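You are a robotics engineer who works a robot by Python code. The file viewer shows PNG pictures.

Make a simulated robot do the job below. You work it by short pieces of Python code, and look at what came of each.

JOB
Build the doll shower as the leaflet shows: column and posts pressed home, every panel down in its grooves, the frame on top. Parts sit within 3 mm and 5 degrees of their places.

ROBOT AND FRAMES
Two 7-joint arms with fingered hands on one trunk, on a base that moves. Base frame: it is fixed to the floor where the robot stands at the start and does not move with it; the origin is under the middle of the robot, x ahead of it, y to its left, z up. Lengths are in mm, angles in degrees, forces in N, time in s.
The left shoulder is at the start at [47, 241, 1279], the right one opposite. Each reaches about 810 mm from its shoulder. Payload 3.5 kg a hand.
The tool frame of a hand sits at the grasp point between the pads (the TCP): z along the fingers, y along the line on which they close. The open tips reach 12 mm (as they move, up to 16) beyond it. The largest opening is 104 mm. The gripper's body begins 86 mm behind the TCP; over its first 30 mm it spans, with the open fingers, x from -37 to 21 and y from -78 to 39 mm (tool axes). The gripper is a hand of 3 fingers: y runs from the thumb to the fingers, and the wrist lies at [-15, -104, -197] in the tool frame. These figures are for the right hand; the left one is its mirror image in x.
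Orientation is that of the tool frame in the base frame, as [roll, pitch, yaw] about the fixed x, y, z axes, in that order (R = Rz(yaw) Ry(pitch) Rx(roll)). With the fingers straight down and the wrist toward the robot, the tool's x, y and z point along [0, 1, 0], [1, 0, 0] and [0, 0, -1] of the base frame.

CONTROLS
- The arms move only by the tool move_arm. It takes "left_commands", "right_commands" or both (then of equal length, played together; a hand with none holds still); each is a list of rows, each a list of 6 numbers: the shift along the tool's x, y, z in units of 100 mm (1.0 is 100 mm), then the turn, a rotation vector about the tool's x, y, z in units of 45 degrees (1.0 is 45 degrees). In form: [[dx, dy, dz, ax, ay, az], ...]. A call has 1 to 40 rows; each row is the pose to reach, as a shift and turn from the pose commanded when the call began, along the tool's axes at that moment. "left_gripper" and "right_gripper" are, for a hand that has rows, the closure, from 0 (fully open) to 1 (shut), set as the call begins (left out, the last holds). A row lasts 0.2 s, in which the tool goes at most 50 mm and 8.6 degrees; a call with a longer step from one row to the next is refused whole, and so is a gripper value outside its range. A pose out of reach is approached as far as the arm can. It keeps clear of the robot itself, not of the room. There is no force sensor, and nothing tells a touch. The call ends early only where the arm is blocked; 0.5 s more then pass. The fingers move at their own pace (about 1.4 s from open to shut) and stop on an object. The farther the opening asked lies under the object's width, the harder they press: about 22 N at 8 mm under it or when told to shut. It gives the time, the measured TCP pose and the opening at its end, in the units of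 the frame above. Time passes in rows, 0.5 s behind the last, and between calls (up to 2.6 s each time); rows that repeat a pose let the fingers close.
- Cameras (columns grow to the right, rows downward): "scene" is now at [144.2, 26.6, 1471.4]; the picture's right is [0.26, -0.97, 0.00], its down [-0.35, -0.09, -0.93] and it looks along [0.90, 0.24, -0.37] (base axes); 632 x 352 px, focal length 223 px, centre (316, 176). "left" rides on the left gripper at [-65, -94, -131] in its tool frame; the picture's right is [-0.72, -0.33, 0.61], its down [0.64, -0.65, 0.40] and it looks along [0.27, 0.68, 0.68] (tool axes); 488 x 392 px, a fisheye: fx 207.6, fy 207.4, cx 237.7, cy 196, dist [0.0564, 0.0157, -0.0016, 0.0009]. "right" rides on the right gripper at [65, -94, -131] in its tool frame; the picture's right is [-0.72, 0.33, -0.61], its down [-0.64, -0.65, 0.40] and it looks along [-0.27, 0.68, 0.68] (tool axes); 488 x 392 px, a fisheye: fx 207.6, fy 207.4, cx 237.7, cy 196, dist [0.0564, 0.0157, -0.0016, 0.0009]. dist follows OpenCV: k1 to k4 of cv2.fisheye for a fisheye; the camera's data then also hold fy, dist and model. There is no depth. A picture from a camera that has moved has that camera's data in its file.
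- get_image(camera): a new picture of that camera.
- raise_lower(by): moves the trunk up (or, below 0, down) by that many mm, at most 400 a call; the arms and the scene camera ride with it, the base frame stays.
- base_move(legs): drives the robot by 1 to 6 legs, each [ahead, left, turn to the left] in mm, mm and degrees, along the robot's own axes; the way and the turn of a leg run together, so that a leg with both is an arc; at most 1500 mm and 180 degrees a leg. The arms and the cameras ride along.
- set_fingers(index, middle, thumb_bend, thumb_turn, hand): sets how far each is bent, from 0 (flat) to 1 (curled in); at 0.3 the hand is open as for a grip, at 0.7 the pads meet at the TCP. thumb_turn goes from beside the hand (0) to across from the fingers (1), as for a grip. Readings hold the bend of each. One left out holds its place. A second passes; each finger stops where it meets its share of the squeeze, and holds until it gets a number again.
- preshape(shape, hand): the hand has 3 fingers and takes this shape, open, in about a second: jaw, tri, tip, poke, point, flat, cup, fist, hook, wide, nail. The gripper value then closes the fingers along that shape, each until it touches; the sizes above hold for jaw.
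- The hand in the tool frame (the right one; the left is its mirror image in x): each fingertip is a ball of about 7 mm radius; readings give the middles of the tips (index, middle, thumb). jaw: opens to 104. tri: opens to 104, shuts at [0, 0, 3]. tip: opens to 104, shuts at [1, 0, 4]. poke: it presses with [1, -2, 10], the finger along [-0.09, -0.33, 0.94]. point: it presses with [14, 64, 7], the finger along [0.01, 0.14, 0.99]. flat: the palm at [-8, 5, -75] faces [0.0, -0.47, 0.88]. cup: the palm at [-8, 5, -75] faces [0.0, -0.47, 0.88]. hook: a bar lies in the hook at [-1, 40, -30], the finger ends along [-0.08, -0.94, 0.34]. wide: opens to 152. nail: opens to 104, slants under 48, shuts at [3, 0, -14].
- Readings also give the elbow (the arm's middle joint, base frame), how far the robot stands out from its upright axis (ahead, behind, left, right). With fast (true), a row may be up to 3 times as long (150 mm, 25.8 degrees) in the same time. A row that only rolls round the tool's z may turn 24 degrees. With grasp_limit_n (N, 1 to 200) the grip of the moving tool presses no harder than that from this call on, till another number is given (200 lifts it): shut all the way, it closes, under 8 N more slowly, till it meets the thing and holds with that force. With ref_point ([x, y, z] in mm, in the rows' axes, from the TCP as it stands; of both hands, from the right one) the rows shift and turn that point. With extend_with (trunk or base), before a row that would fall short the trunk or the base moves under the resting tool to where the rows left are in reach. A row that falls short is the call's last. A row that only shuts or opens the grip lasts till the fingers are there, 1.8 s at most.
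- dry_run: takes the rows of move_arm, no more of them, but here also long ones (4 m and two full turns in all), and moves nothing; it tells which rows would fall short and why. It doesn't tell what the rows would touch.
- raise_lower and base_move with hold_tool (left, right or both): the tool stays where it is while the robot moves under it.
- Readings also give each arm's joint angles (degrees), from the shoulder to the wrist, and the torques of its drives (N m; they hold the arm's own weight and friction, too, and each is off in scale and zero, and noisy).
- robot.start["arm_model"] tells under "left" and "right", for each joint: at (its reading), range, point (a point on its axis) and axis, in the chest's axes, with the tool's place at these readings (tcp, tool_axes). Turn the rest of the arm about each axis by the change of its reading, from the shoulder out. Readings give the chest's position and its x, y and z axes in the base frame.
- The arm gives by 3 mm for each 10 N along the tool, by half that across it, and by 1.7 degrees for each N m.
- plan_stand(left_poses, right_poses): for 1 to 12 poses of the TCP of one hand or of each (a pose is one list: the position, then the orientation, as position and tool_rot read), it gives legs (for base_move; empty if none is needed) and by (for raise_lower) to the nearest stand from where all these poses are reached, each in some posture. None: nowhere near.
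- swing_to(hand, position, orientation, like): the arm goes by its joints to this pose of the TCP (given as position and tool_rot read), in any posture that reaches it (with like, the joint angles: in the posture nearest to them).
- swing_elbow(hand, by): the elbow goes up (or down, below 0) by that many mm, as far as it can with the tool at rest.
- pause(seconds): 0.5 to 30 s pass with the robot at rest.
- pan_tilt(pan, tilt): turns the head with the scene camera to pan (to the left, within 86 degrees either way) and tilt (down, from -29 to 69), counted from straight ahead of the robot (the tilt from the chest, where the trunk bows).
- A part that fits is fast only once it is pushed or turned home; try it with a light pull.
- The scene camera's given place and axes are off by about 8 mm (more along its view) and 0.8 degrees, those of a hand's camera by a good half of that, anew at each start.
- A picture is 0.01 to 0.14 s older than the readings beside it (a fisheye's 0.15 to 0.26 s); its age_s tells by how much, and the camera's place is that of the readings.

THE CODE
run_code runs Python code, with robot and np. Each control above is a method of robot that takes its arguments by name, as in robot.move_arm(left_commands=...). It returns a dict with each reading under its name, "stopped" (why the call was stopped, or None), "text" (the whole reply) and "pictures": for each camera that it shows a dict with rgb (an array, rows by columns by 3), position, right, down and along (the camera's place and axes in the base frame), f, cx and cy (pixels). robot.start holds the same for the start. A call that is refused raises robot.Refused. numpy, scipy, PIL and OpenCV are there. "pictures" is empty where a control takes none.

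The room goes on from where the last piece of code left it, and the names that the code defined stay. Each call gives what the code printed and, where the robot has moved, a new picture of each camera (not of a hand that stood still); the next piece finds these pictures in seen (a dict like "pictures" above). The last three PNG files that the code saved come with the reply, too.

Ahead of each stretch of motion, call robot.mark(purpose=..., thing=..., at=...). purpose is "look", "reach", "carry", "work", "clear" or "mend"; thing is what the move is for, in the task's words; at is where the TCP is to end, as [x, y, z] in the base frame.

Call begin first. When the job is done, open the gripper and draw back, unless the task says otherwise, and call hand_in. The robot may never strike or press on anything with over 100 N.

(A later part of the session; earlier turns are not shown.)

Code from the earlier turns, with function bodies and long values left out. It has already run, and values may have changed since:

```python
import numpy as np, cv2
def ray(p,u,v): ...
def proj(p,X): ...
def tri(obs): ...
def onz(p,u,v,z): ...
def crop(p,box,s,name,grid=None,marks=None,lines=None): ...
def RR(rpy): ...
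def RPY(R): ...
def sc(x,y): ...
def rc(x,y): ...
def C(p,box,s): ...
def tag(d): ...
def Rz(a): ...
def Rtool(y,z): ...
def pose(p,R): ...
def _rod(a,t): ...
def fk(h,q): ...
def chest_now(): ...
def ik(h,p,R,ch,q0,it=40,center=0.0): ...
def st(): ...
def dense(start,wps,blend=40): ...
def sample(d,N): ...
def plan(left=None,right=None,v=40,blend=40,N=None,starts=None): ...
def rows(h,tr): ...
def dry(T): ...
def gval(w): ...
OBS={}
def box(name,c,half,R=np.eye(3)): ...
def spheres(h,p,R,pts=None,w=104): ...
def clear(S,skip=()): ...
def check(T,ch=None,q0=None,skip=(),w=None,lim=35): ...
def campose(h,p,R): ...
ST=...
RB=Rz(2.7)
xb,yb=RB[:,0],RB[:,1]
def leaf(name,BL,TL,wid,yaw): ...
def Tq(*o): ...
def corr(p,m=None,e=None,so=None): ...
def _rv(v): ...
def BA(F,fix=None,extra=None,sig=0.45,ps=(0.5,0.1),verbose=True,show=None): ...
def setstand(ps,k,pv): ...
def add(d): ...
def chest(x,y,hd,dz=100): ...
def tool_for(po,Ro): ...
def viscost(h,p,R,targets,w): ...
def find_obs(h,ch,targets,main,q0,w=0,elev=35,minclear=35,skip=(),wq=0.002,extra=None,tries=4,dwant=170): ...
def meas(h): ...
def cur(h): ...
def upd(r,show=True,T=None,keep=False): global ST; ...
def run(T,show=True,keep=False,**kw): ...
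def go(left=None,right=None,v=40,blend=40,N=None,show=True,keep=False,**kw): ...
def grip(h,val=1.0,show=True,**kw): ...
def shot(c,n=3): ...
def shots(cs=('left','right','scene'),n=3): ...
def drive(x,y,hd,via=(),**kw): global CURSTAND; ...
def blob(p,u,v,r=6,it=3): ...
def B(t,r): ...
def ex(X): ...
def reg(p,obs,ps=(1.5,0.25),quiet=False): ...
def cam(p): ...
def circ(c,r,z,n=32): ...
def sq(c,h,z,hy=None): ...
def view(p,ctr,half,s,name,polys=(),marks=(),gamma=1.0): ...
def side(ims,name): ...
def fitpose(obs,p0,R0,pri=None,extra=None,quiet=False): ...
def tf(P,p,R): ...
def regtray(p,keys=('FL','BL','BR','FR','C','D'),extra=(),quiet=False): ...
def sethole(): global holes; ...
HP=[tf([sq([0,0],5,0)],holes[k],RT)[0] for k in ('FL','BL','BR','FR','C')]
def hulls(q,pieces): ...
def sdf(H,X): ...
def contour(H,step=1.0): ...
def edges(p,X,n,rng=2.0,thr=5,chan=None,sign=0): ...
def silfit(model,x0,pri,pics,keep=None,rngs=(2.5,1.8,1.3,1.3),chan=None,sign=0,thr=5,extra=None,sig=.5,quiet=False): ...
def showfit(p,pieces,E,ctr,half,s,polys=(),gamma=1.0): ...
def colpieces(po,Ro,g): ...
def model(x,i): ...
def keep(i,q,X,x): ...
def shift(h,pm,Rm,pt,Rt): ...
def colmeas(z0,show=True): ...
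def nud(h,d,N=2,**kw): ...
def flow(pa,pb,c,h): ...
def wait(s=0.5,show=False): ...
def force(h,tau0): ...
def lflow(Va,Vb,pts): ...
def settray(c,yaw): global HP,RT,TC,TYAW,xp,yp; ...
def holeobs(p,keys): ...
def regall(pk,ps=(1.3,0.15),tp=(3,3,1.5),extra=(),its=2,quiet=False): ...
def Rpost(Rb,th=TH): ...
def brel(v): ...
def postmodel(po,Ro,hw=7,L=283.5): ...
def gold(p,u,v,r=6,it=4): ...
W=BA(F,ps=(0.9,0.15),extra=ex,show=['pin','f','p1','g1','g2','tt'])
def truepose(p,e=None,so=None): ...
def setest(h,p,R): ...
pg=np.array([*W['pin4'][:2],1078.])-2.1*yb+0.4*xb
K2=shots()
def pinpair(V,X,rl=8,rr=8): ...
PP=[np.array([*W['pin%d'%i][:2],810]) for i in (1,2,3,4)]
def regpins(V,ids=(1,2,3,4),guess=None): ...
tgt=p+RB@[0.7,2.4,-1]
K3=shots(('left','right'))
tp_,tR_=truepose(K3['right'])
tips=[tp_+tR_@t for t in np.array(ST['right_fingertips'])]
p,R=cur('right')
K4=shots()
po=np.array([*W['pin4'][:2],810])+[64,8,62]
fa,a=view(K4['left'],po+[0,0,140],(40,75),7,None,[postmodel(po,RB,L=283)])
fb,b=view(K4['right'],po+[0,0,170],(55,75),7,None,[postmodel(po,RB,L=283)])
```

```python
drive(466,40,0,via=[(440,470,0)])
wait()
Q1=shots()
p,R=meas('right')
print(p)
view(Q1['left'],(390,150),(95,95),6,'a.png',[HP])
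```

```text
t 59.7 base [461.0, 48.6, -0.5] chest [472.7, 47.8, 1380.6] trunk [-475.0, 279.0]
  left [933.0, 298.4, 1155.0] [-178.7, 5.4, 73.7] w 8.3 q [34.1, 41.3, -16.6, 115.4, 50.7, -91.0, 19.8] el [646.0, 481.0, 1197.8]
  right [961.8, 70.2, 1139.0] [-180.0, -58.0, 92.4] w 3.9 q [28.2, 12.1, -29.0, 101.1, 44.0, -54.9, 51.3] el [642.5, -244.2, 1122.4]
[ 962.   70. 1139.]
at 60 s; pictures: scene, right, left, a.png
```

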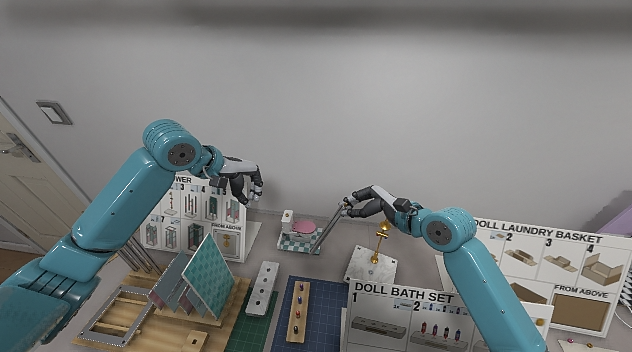

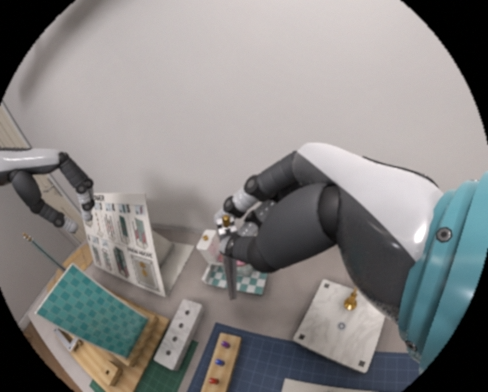

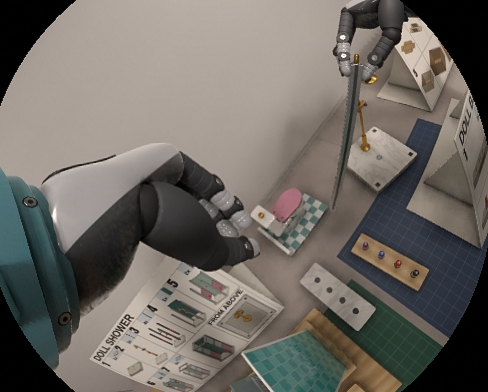

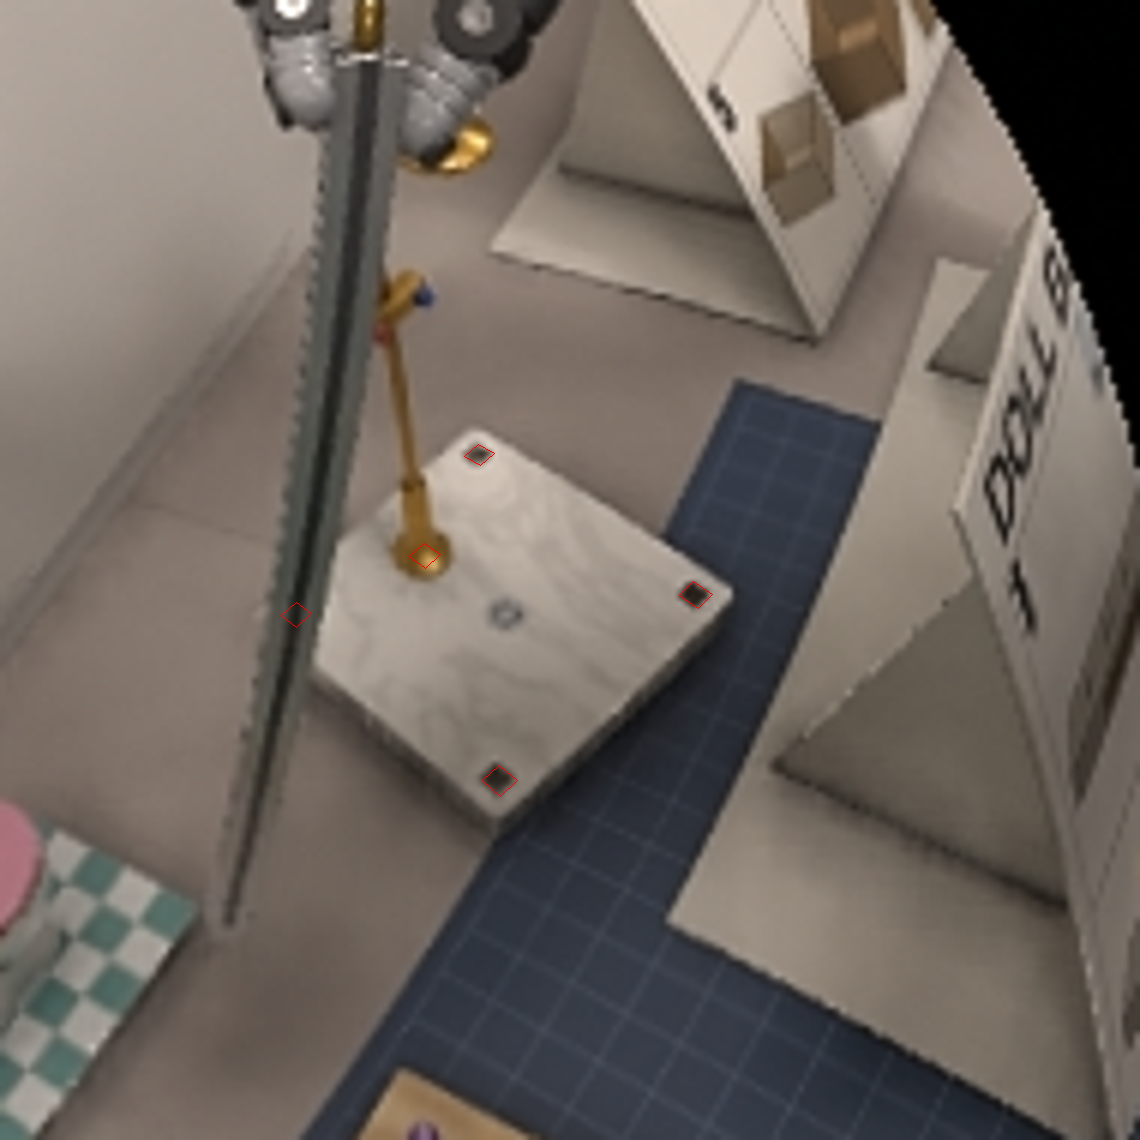

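```python
print(ST['right_fingertips'],ST['right_bend'],ST['right_gripper_width'])
mk=[W[k] for k in ('ttf','ttb','tbf','g1tb','g1tf','g2tb','g2tf','p1tb','p1tf','p2tf','leafTL','leafTR','pin1','pin2','pin3','sh1','sh4','purple','knob','hold','bFR','fFR','fFL')]
view(Q1['scene'],(190,262),(115,90),5,'a.png',marks=mk)
view(Q1['right'],(120,285),(115,105),5,'b.png',marks=mk)
p,R=meas('right'); tips=[p+R@t for t in np.array(ST['right_fingertips'])]
fa,a=view(Q1['left'],(360,65),(30,32),12,None,marks=tips); fb,b=view(Q1['right'],(238,235),(30,32),12,None,marks=tips); side([a,b],'c.png')
```

```text
[[7.5, 10.3, 5.0], [-11.4, 5.1, 0.2], [-1.3, -11.1, 3.1]] [0.66, 0.71, 0.68, 1.0] 3.0
at 60 s; pictures: a.png, b.png, c.png
```

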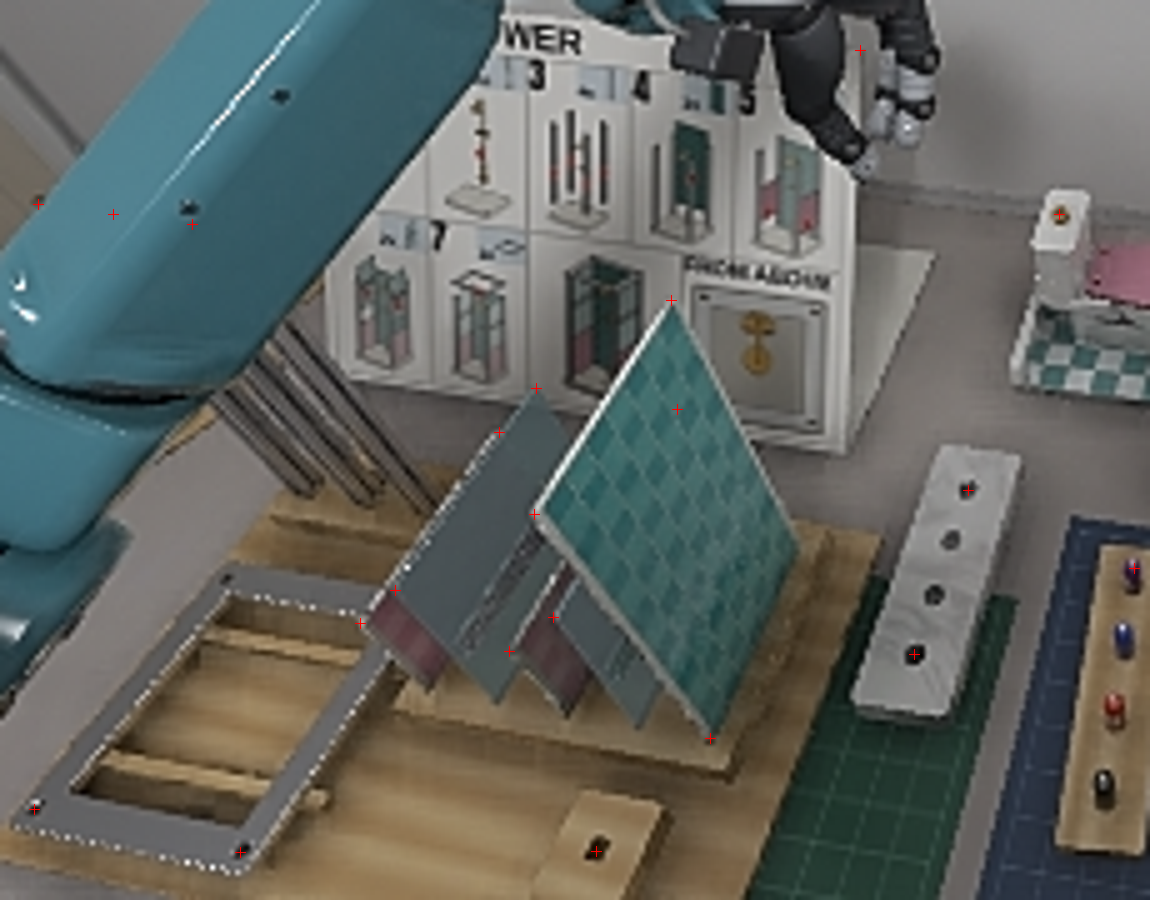

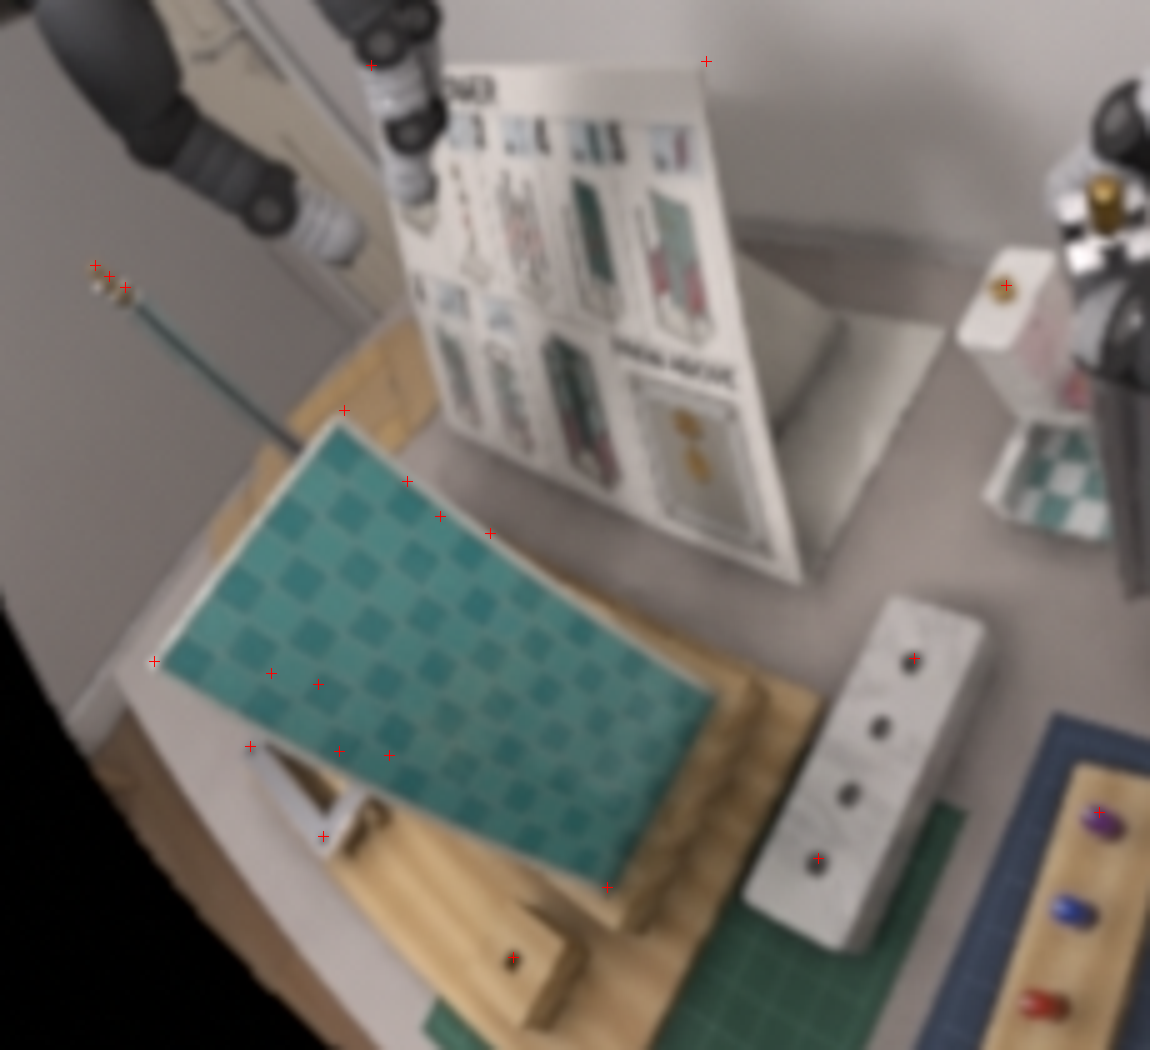

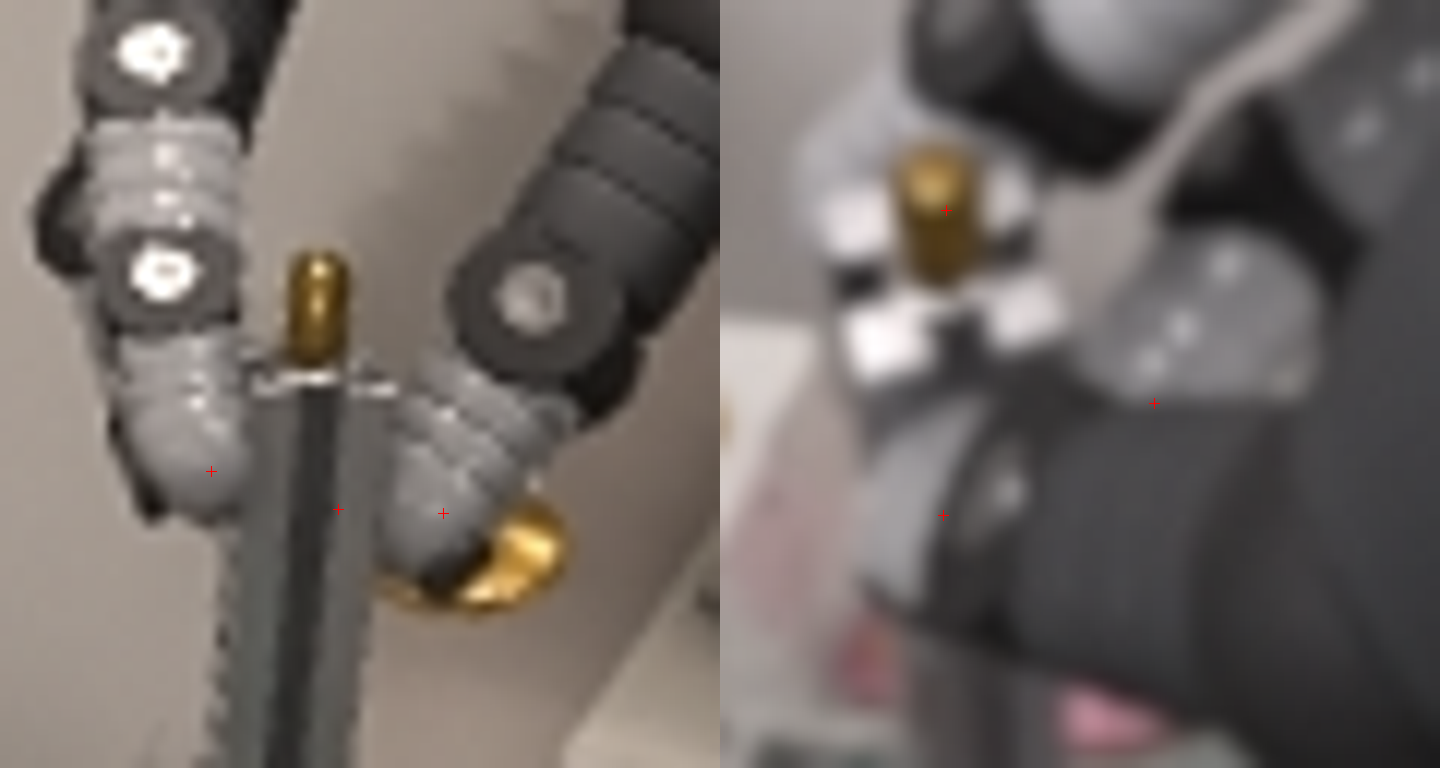

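```python
regall([(Q1['left'],('FL','BR','FR','D')),(Q1['right'],('FL','BL','FR','D'))],tp=(.5,.5,.2),ps=(2,.15))
pin=tri([(cam(Q1['left']),*gold(*fa(320,305),7)[1:3]),(cam(Q1['right']),*gold(*fb(215,215),8)[1:3])]); print('pin',pin)
bot=tri([(cam(Q1['left']),295+228/6-.5,55+925/6-.5),(cam(Q1['right']),232,298.5),(cam(Q1['scene']),311,253)]); print('bot',bot)
ax=pin[0]-bot[0]; L=np.linalg.norm(ax); ax/=L; print(L,ax,np.degrees(np.arccos(ax[2])))
xx=xb-ax*(ax@xb); xx/=np.linalg.norm(xx); Rp=np.stack([xx,np.cross(ax,xx),ax],1); PL=283
po=pin[0]-ax*(PL+4.5)
def postlines(po,Ro,hw=7,g=2,L=PL):
    cross=[[hw,hw],[hw,g],[hw-3,g],[hw-3,-g],[hw,-g]]; P=[]
    for k in range(4): P+=[Rz(-90*k)@[a,b,L] for a,b in cross]
    P.append(P[0]); return tf([P],po,Ro)+postmodel(po,Ro,hw,L)[:1]+postmodel(po,Ro,hw,L)[2:]
fa,a=view(Q1['left'],pin[0]-ax*25,(22,32),12,None,[postlines(po,Rp)]); fb,b=view(Q1['right'],pin[0]-ax*25,(26,32),12,None,[postlines(po,Rp)]); side([a,b],'a.png')
fa,a=view(Q1['left'],po+ax*25,(18,24),12,None,[postlines(po,Rp)]); fb,b=view(Q1['right'],po+ax*25,(18,24),12,None,[postlines(po,Rp)]); fc,c=view(Q1['scene'],po+ax*25,(18,24),12,None,[postlines(po,Rp)]); side([a,b,c],'b.png')
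```

```text
tray [1016.9  -48.   798.1] -13.93 E [1.4, -0.2, 0.7, -0.1, 0.1, 0.0, -0.1, -0.6, 1.1, 0.0, -0.0, -0.0] res [-0.1, -0.1, 0.4, 5.9, 0.2, -1.4, -0.4, -0.8, -0.6, -0.2, 0.2, 0.7, 0.1, -0.2, 0.5, -0.7]
pin (array([ 960.9,   69.3, 1156.1]), [0.4, 0.4])
bot (array([991.4, 165.4, 882.3]), [4.0, 3.8, 6.0])
291.77236131845956 [-0.1 -0.3  0.9] 20.219962630207217
at 60 s; pictures: a.png, b.png
```

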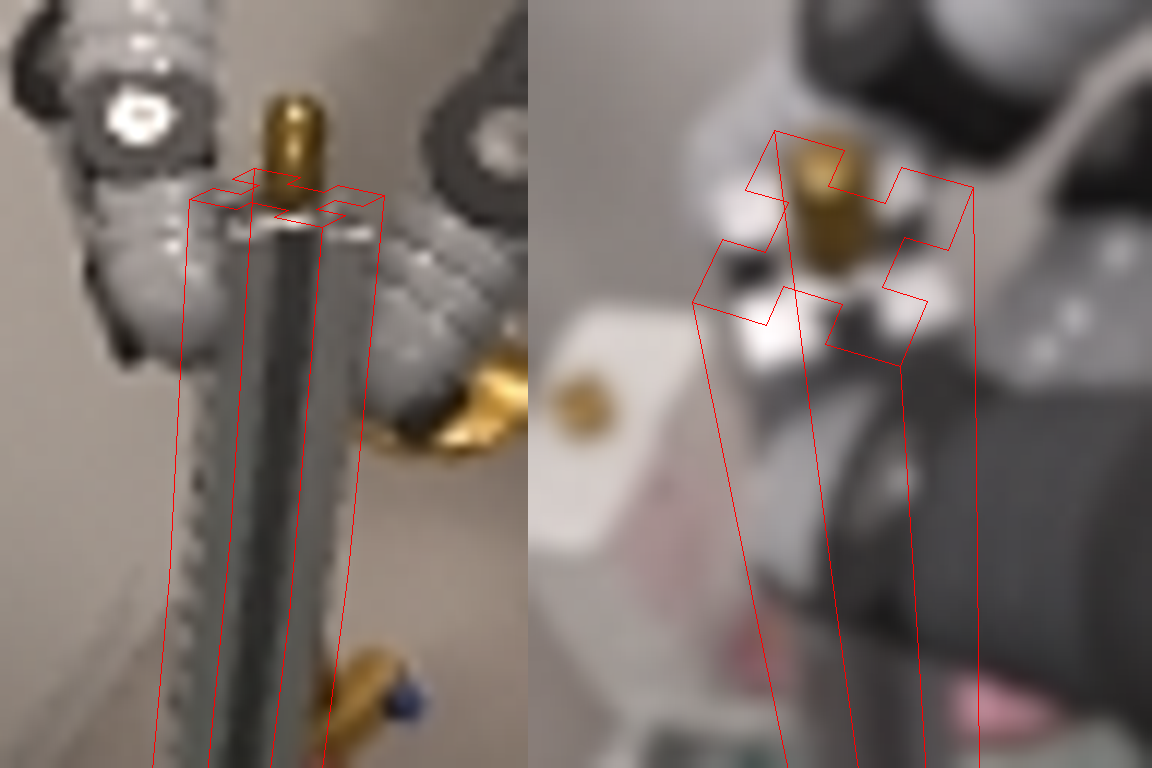

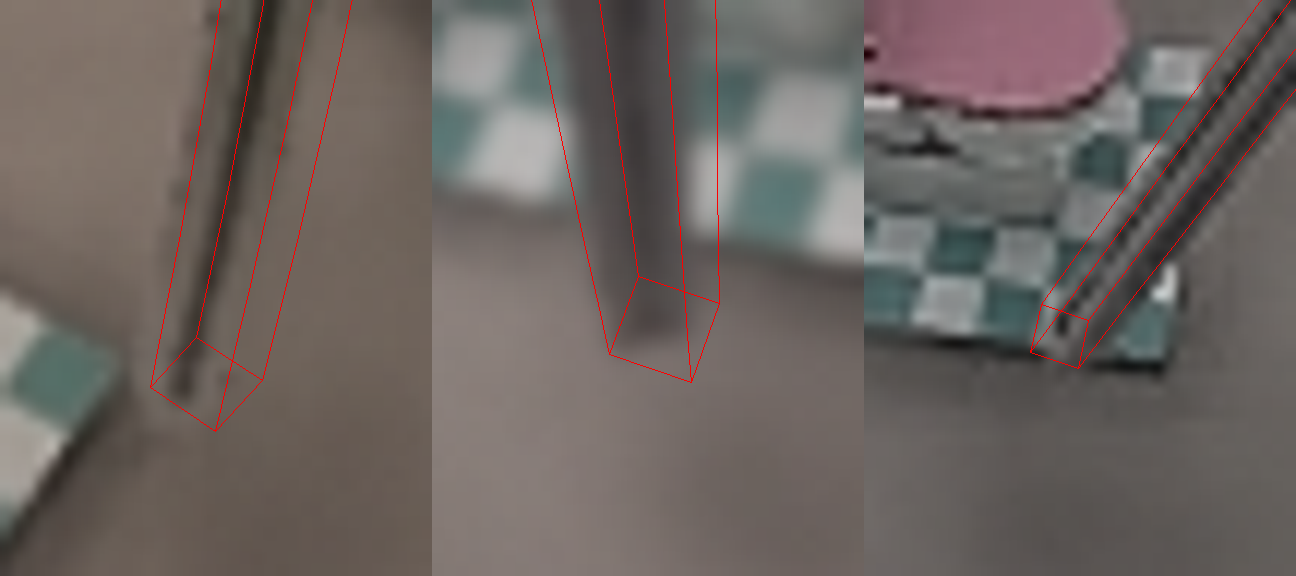

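```python
wait(1.0); print(ST['right_fingertips'],ST['right_bend'],ST['right_gripper_width'])
Q2=shots()
for c in ('left','right'): Q2[c]['E']=Q1[c]['E']
fa,a=view(Q2['left'],pin[0]-ax*25,(22,32),12,None,[postlines(po,Rp)]); fb,b=view(Q2['right'],pin[0]-ax*25,(26,32),12,None); side([a,b],'a.png')
fa2,a=view(Q2['left'],po+ax*25,(18,24),12,None,[postlines(po,Rp)]); fb2,b=view(Q2['right'],po+ax*25,(18,24),12,None,[postlines(po,Rp)]); fc2,c=view(Q2['scene'],po+ax*25,(18,24),12,None,[postlines(po,Rp)]); side([a,b,c],'b.png')
```

```text
[[3.9, 10.0, 5.2], [-10.2, 1.9, -0.4], [3.2, -11.8, 3.3]] [0.65, 0.72, 0.67, 1.0] 3.6
at 61 s; pictures: scene, a.png, b.png
```

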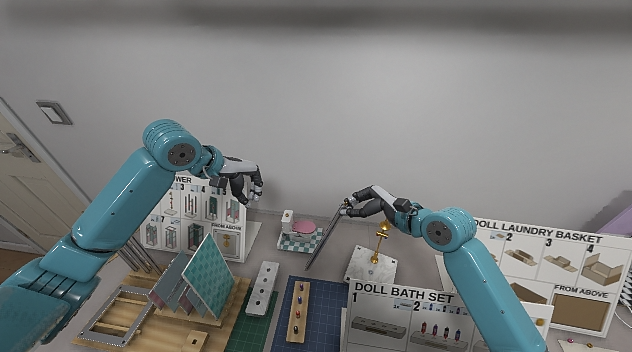

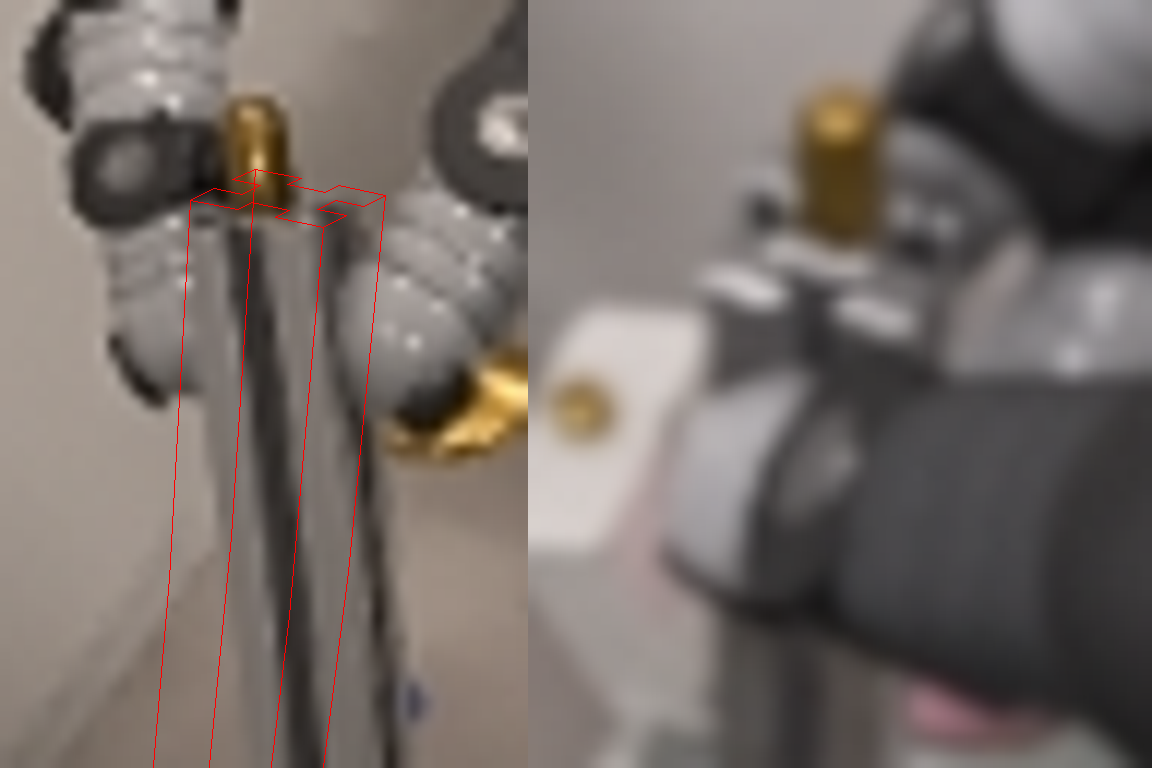

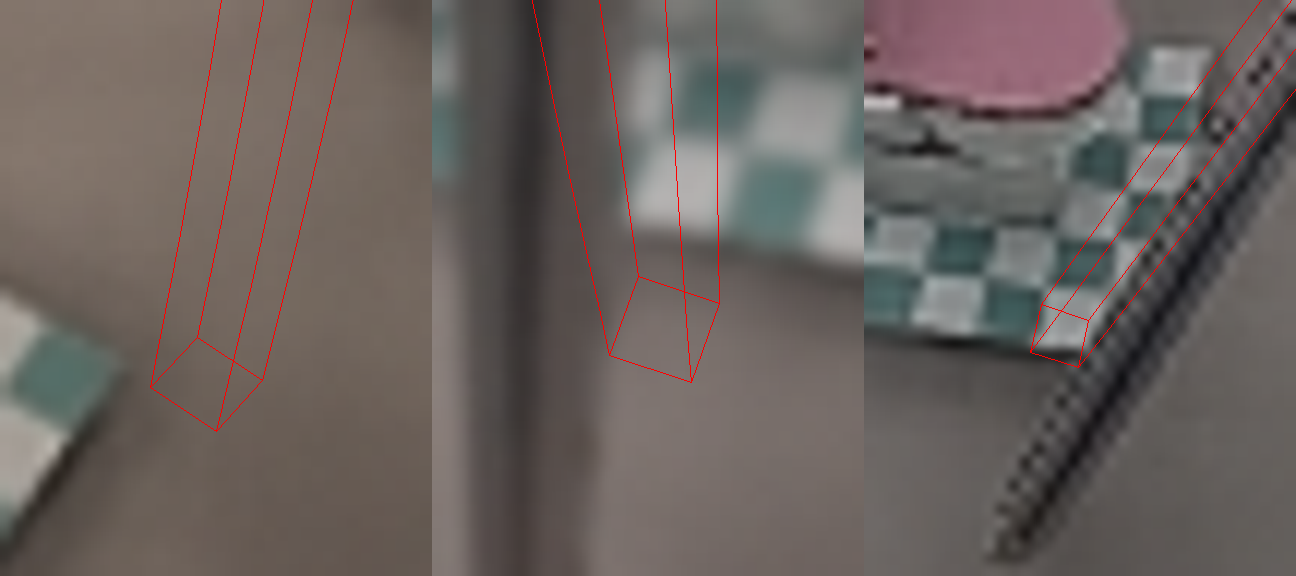

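```python
wait(1.0); print(ST['right_fingertips'],ST['right_bend'],ST['right_gripper_width'])
Q3=shots()
for c in ('left','right'): Q3[c]['E']=Q1[c]['E']
print(flow(Q2['right'],Q3['right'],(226,218),8),flow(Q2['right'],Q3['right'],(223,315),8),flow(Q2['scene'],Q3['scene'],(309,265),6))
side([view(V['right'],(230,270),(30,65),8,None)[1] for V in (Q2,Q3)],'a.png')
fl3,a=view(Q3['left'],(365,140),(35,95),7,'b.png')
```

```text
[[12.9, 6.9, 4.5], [-11.4, 7.9, 2.8], [-0.6, -10.9, 2.6]] [0.67, 0.7, 0.67, 1.0] 3.6
Traceback (most recent call last):
  File "code61", line 5, in <module>
    print(flow(Q2['right'],Q3['right'],(226,218),8),flow(Q2['right'],Q3['right'],(223,315),8),flow(Q2['scene'],Q3['scene'],(309,265),6))
                                                    ~~~~^^^^^^^^^^^^^^^^^^^^^^^^^^^^^^^^^^^^^
  File "code41", line 5, in flow
    cc,M=cv2.findTransformECC(A,Bm,M,cv2.MOTION_TRANSLATION,(3,100,1e-5),None,1); return np.round([M[0,2]-(u-h),M[1,2]-(v-h),cc],2).tolist()
         ~~~~~~~~~~~~~~~~~~~~^^^^^^^^^^^^^^^^^^^^^^^^^^^^^^^^^^^^^^^^^^^^^^^^^^^
cv2.error: OpenCV(4.12.0) /io/opencv/modules/video/src/ecc.cpp:589: error: (-7:Iterations do not converge) The algorithm stopped before its convergence. The correlation is going to be minimized. Images may be uncorrelated or non-overlapped in function 'findTransformECC'
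at 62 s; pictures: scene
```

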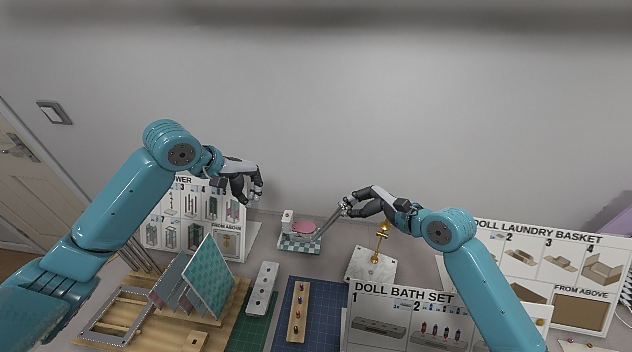

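```python
p,R=meas('right'); tips=[p+R@t for t in np.array(ST['right_fingertips'])]
fa,a=view(Q3['left'],(360,65),(30,32),11,None,marks=tips); fb,b=view(Q3['right'],(238,225),(32,32),11,None,marks=tips); side([a,b],'a.png')
fl3,a=view(Q3['left'],(345,130),(45,85),6,None); fr3,b=view(Q3['right'],(235,255),(35,60),8,None); fs3,c=view(Q3['scene'],(335,222),(30,35),8,None); side([a,b,c],'b.png')
print(Q3['left']['age_s'],Q3['right']['age_s'],Q3['scene']['age_s'])
```

```text
0.219 0.234 0.044
at 62 s; pictures: a.png, b.png
```

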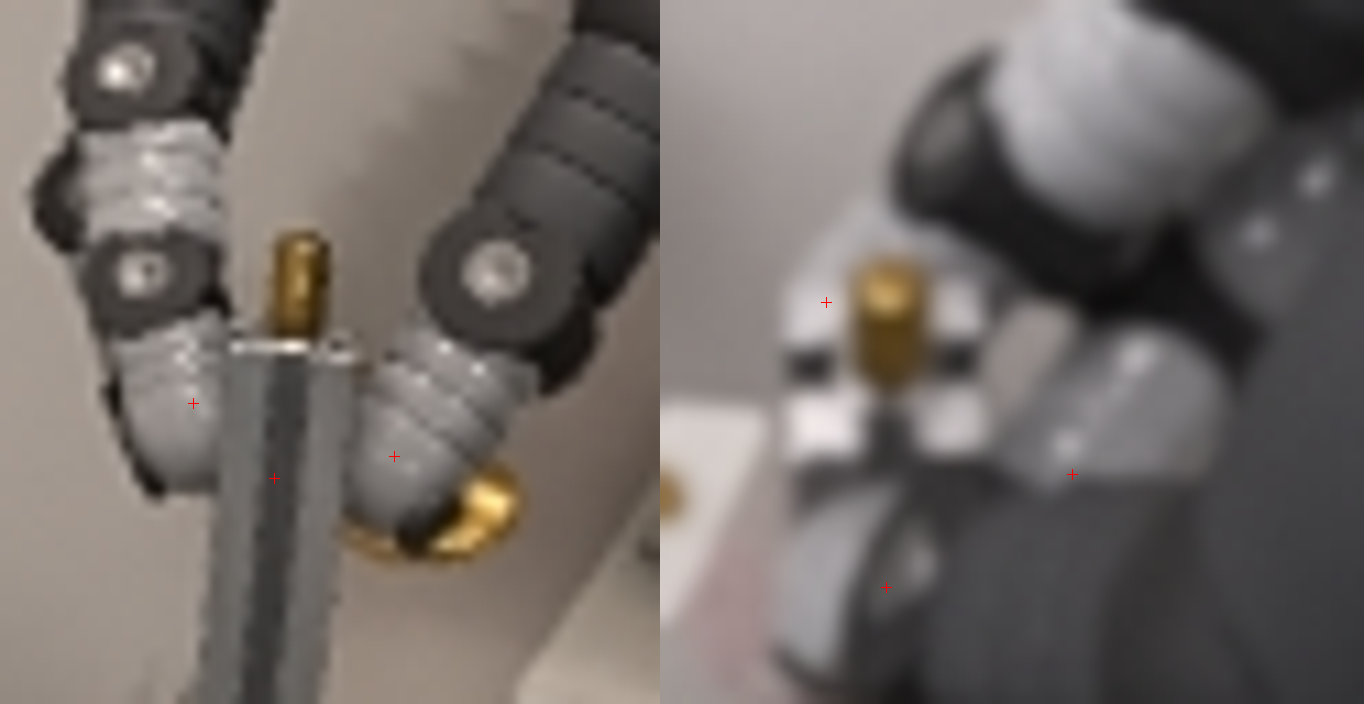

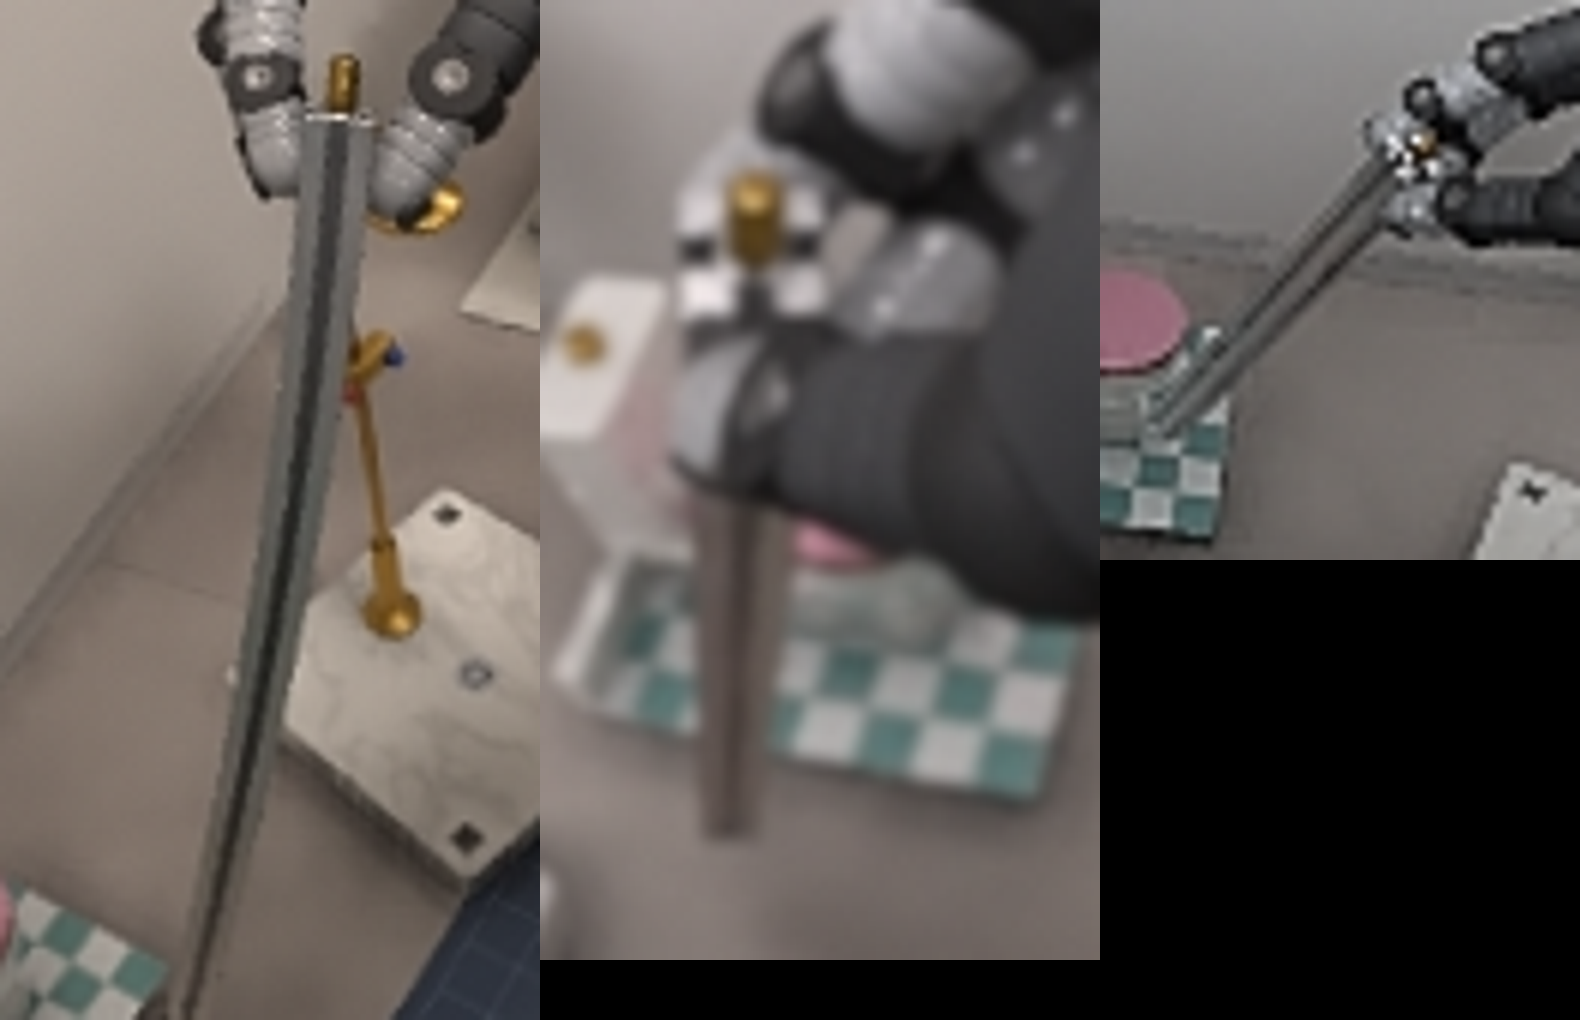

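```python
robot.mark(purpose="mend",thing="post",at=cur('right')[0].tolist())
ims=[]
def snap():
    print(ST['clock'],ST['right_fingertips'],ST['right_bend'],ST['right_gripper_width'])
    s=shot('scene',1); ims.append(view(s,(330,235),(32,45),4,None)[1])
run({'right':[cur('right')]*2},keep=True,show=False,grasp_limit_n=10); snap()
for k in range(3): wait(0.5); snap()
side(ims,'a.png')
```

```text
63.2 [[5.8, 9.0, 5.4], [-10.5, 6.7, 1.5], [2.1, -13.0, 4.2]] [0.68, 0.71, 0.67, 1.0] 4.3
63.7 [[6.2, 8.2, 4.7], [-10.5, 6.7, 1.5], [1.6, -12.0, 3.2]] [0.68, 0.71, 0.66, 1.0] 6.1
64.2 [[6.2, 8.2, 4.7], [-10.5, 6.7, 1.5], [0.9, -12.7, 3.0]] [0.68, 0.71, 0.67, 1.0] 5.1
64.7 [[6.2, 8.2, 4.7], [-10.5, 6.7, 1.5], [0.0, -13.6, 3.4]] [0.68, 0.7, 0.67, 1.0] 4.4
at 65 s; pictures: scene, a.png
```

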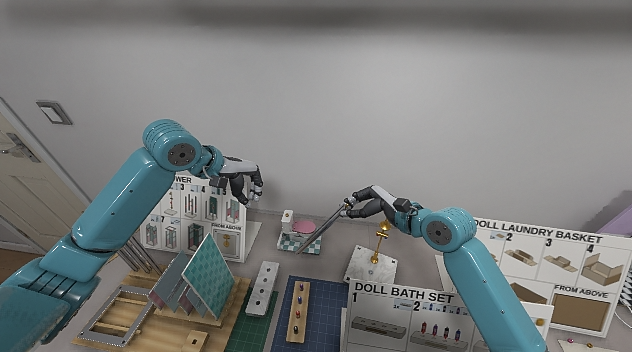

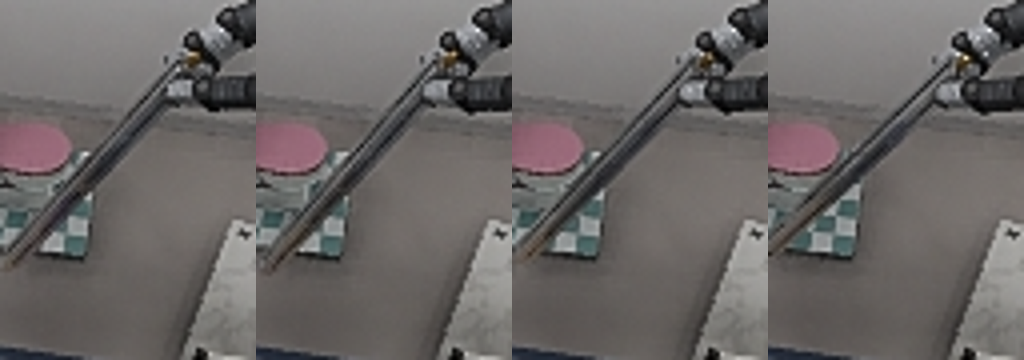

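```python
Q4=shots()
for c in ('left','right'): Q4[c]['E']=Q1[c]['E']
p,R=meas('right'); tips=[p+R@t for t in np.array(ST['right_fingertips'])]
fa,a=view(Q4['left'],(360,65),(30,32),11,None,marks=tips); fb,b=view(Q4['right'],(238,225),(32,32),11,None,marks=tips); side([a,b],'a.png')
fl3,a=view(Q4['left'],(352,150),(35,105),5,None); fr3,b=view(Q4['right'],(222,260),(35,62),8,None); fs3,c=view(Q4['scene'],(325,226),(36,35),8,None); side([a,b,c],'b.png')
```

```text
at 65 s; pictures: a.png, b.png
```

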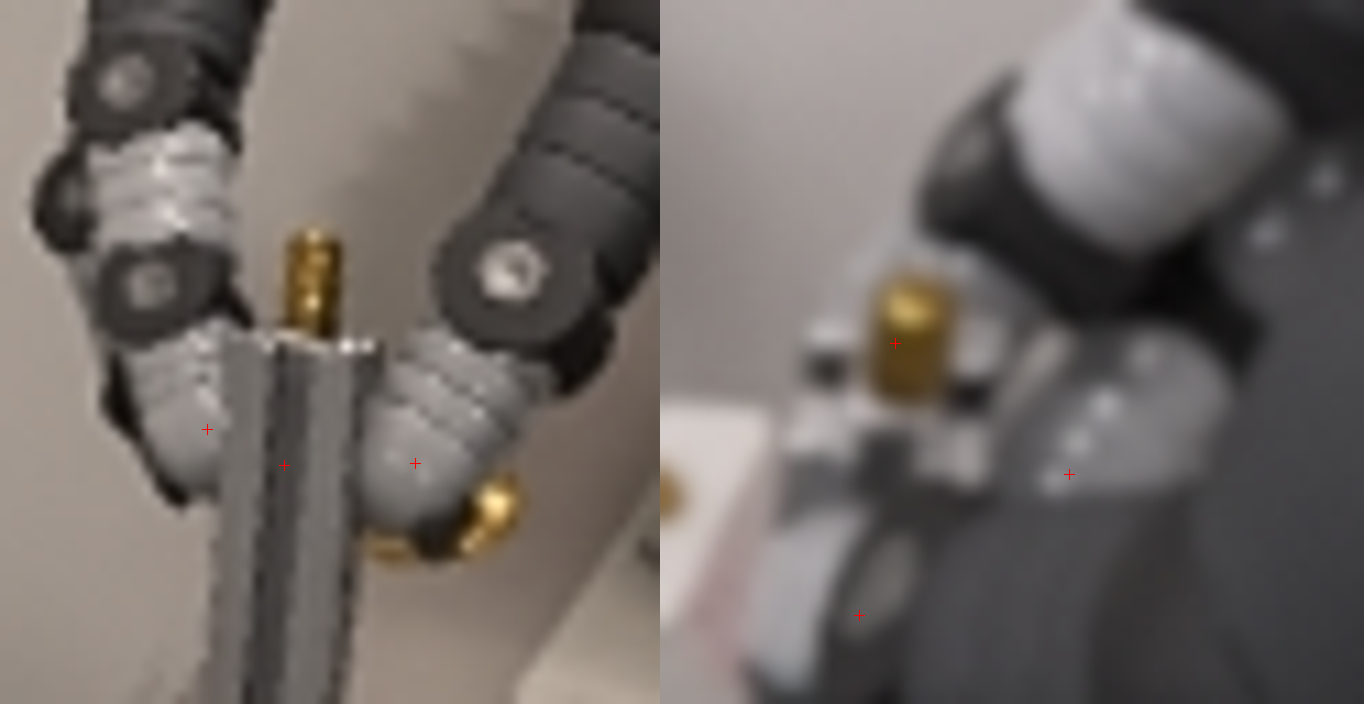

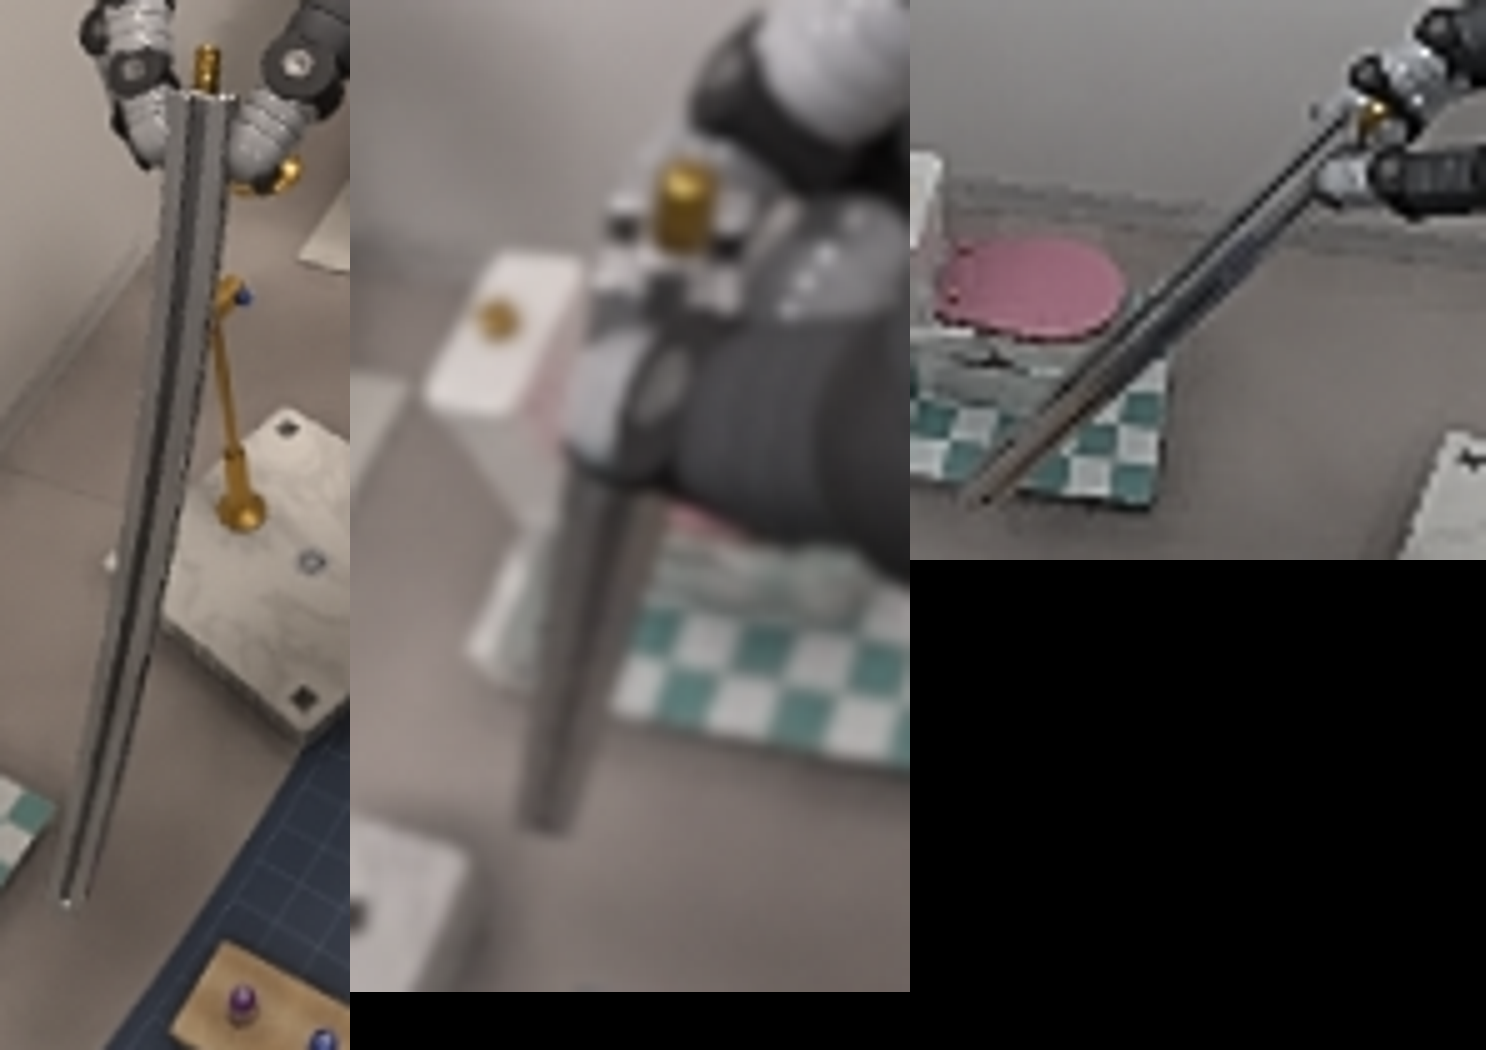

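```python
pin=tri([(cam(Q4['left']),*gold(*fa(313,283),7)[1:3]),(cam(Q4['right']),*gold(*fb(248,340),8)[1:3])]); print('pin',pin)
bot=tri([(cam(Q4['left']),*fl3(72,900)[1:]),(cam(Q4['right']),*fr3(197,815)[1:])]); print('bot',bot)
ax=pin[0]-bot[0]; L=np.linalg.norm(ax); ax/=L; print(L,ax,np.degrees(np.arccos(ax[2])))
xx=xb-ax*(ax@xb); xx/=np.linalg.norm(xx); R0=np.stack([xx,np.cross(ax,xx),ax],1)@Rz(-20); po=pin[0]-ax*(PL+5.5)
obs=[([0,0,PL+5.5],gold(*fa(313,283),7)),([0,0,PL+5.5],gold(*fb(248,340),8)),([0,0,0],fl3(72,900)+(1.,)),([0,0,0],fr3(197,815)+(1.,)),([0,5.3,PL],fb(165,365)+(.7,)),([0,-5.3,PL],fb(305,392)+(.7,)),([-5.3,0,PL],fb(228,450)+(1.,))]
po,Rp=fitpose(obs,po,R0)
tp_,tR_=truepose(Q4['right'])
for t in np.array(ST['right_fingertips']): print(Rp.T@(tp_+tR_@t-po)-[0,0,PL])
print('post axes in tool',np.round(tR_.T@Rp,2))
fa,a=view(Q4['left'],(360,65),(30,32),11,None,[postlines(po,Rp)]); fb,b=view(Q4['right'],(238,225),(32,32),11,None,[postlines(po,Rp)]); side([a,b],'a.png')
```

```text
pin (array([ 959.6,   67. , 1154.7]), [0.2, 0.2])
bot (array([970.1, 200.5, 900.7]), [0.3, 0.3])
287.11485613244804 [-0.  -0.5  0.9] 27.81030915443626
fit res [-0.5, -0.4, -0.7, 0.2, -0.3, 0.2, 0.1, 0.2, 0.1, 0.3, 1.3, 0.4, 0.1, -0.4] sd [1.45, 1.35, 0.8, 0.35, 2.0, 3.77]
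[ 11.3   0.8 -11.7]
[  6.  -14.4 -17.4]
[-11.3  -0.1 -12.5]
post axes in tool [[ 0.2  0.8  0.5]
 [ 1.  -0.2 -0.1]
 [ 0.1  0.5 -0.9]]
at 65 s; pictures: a.png
```

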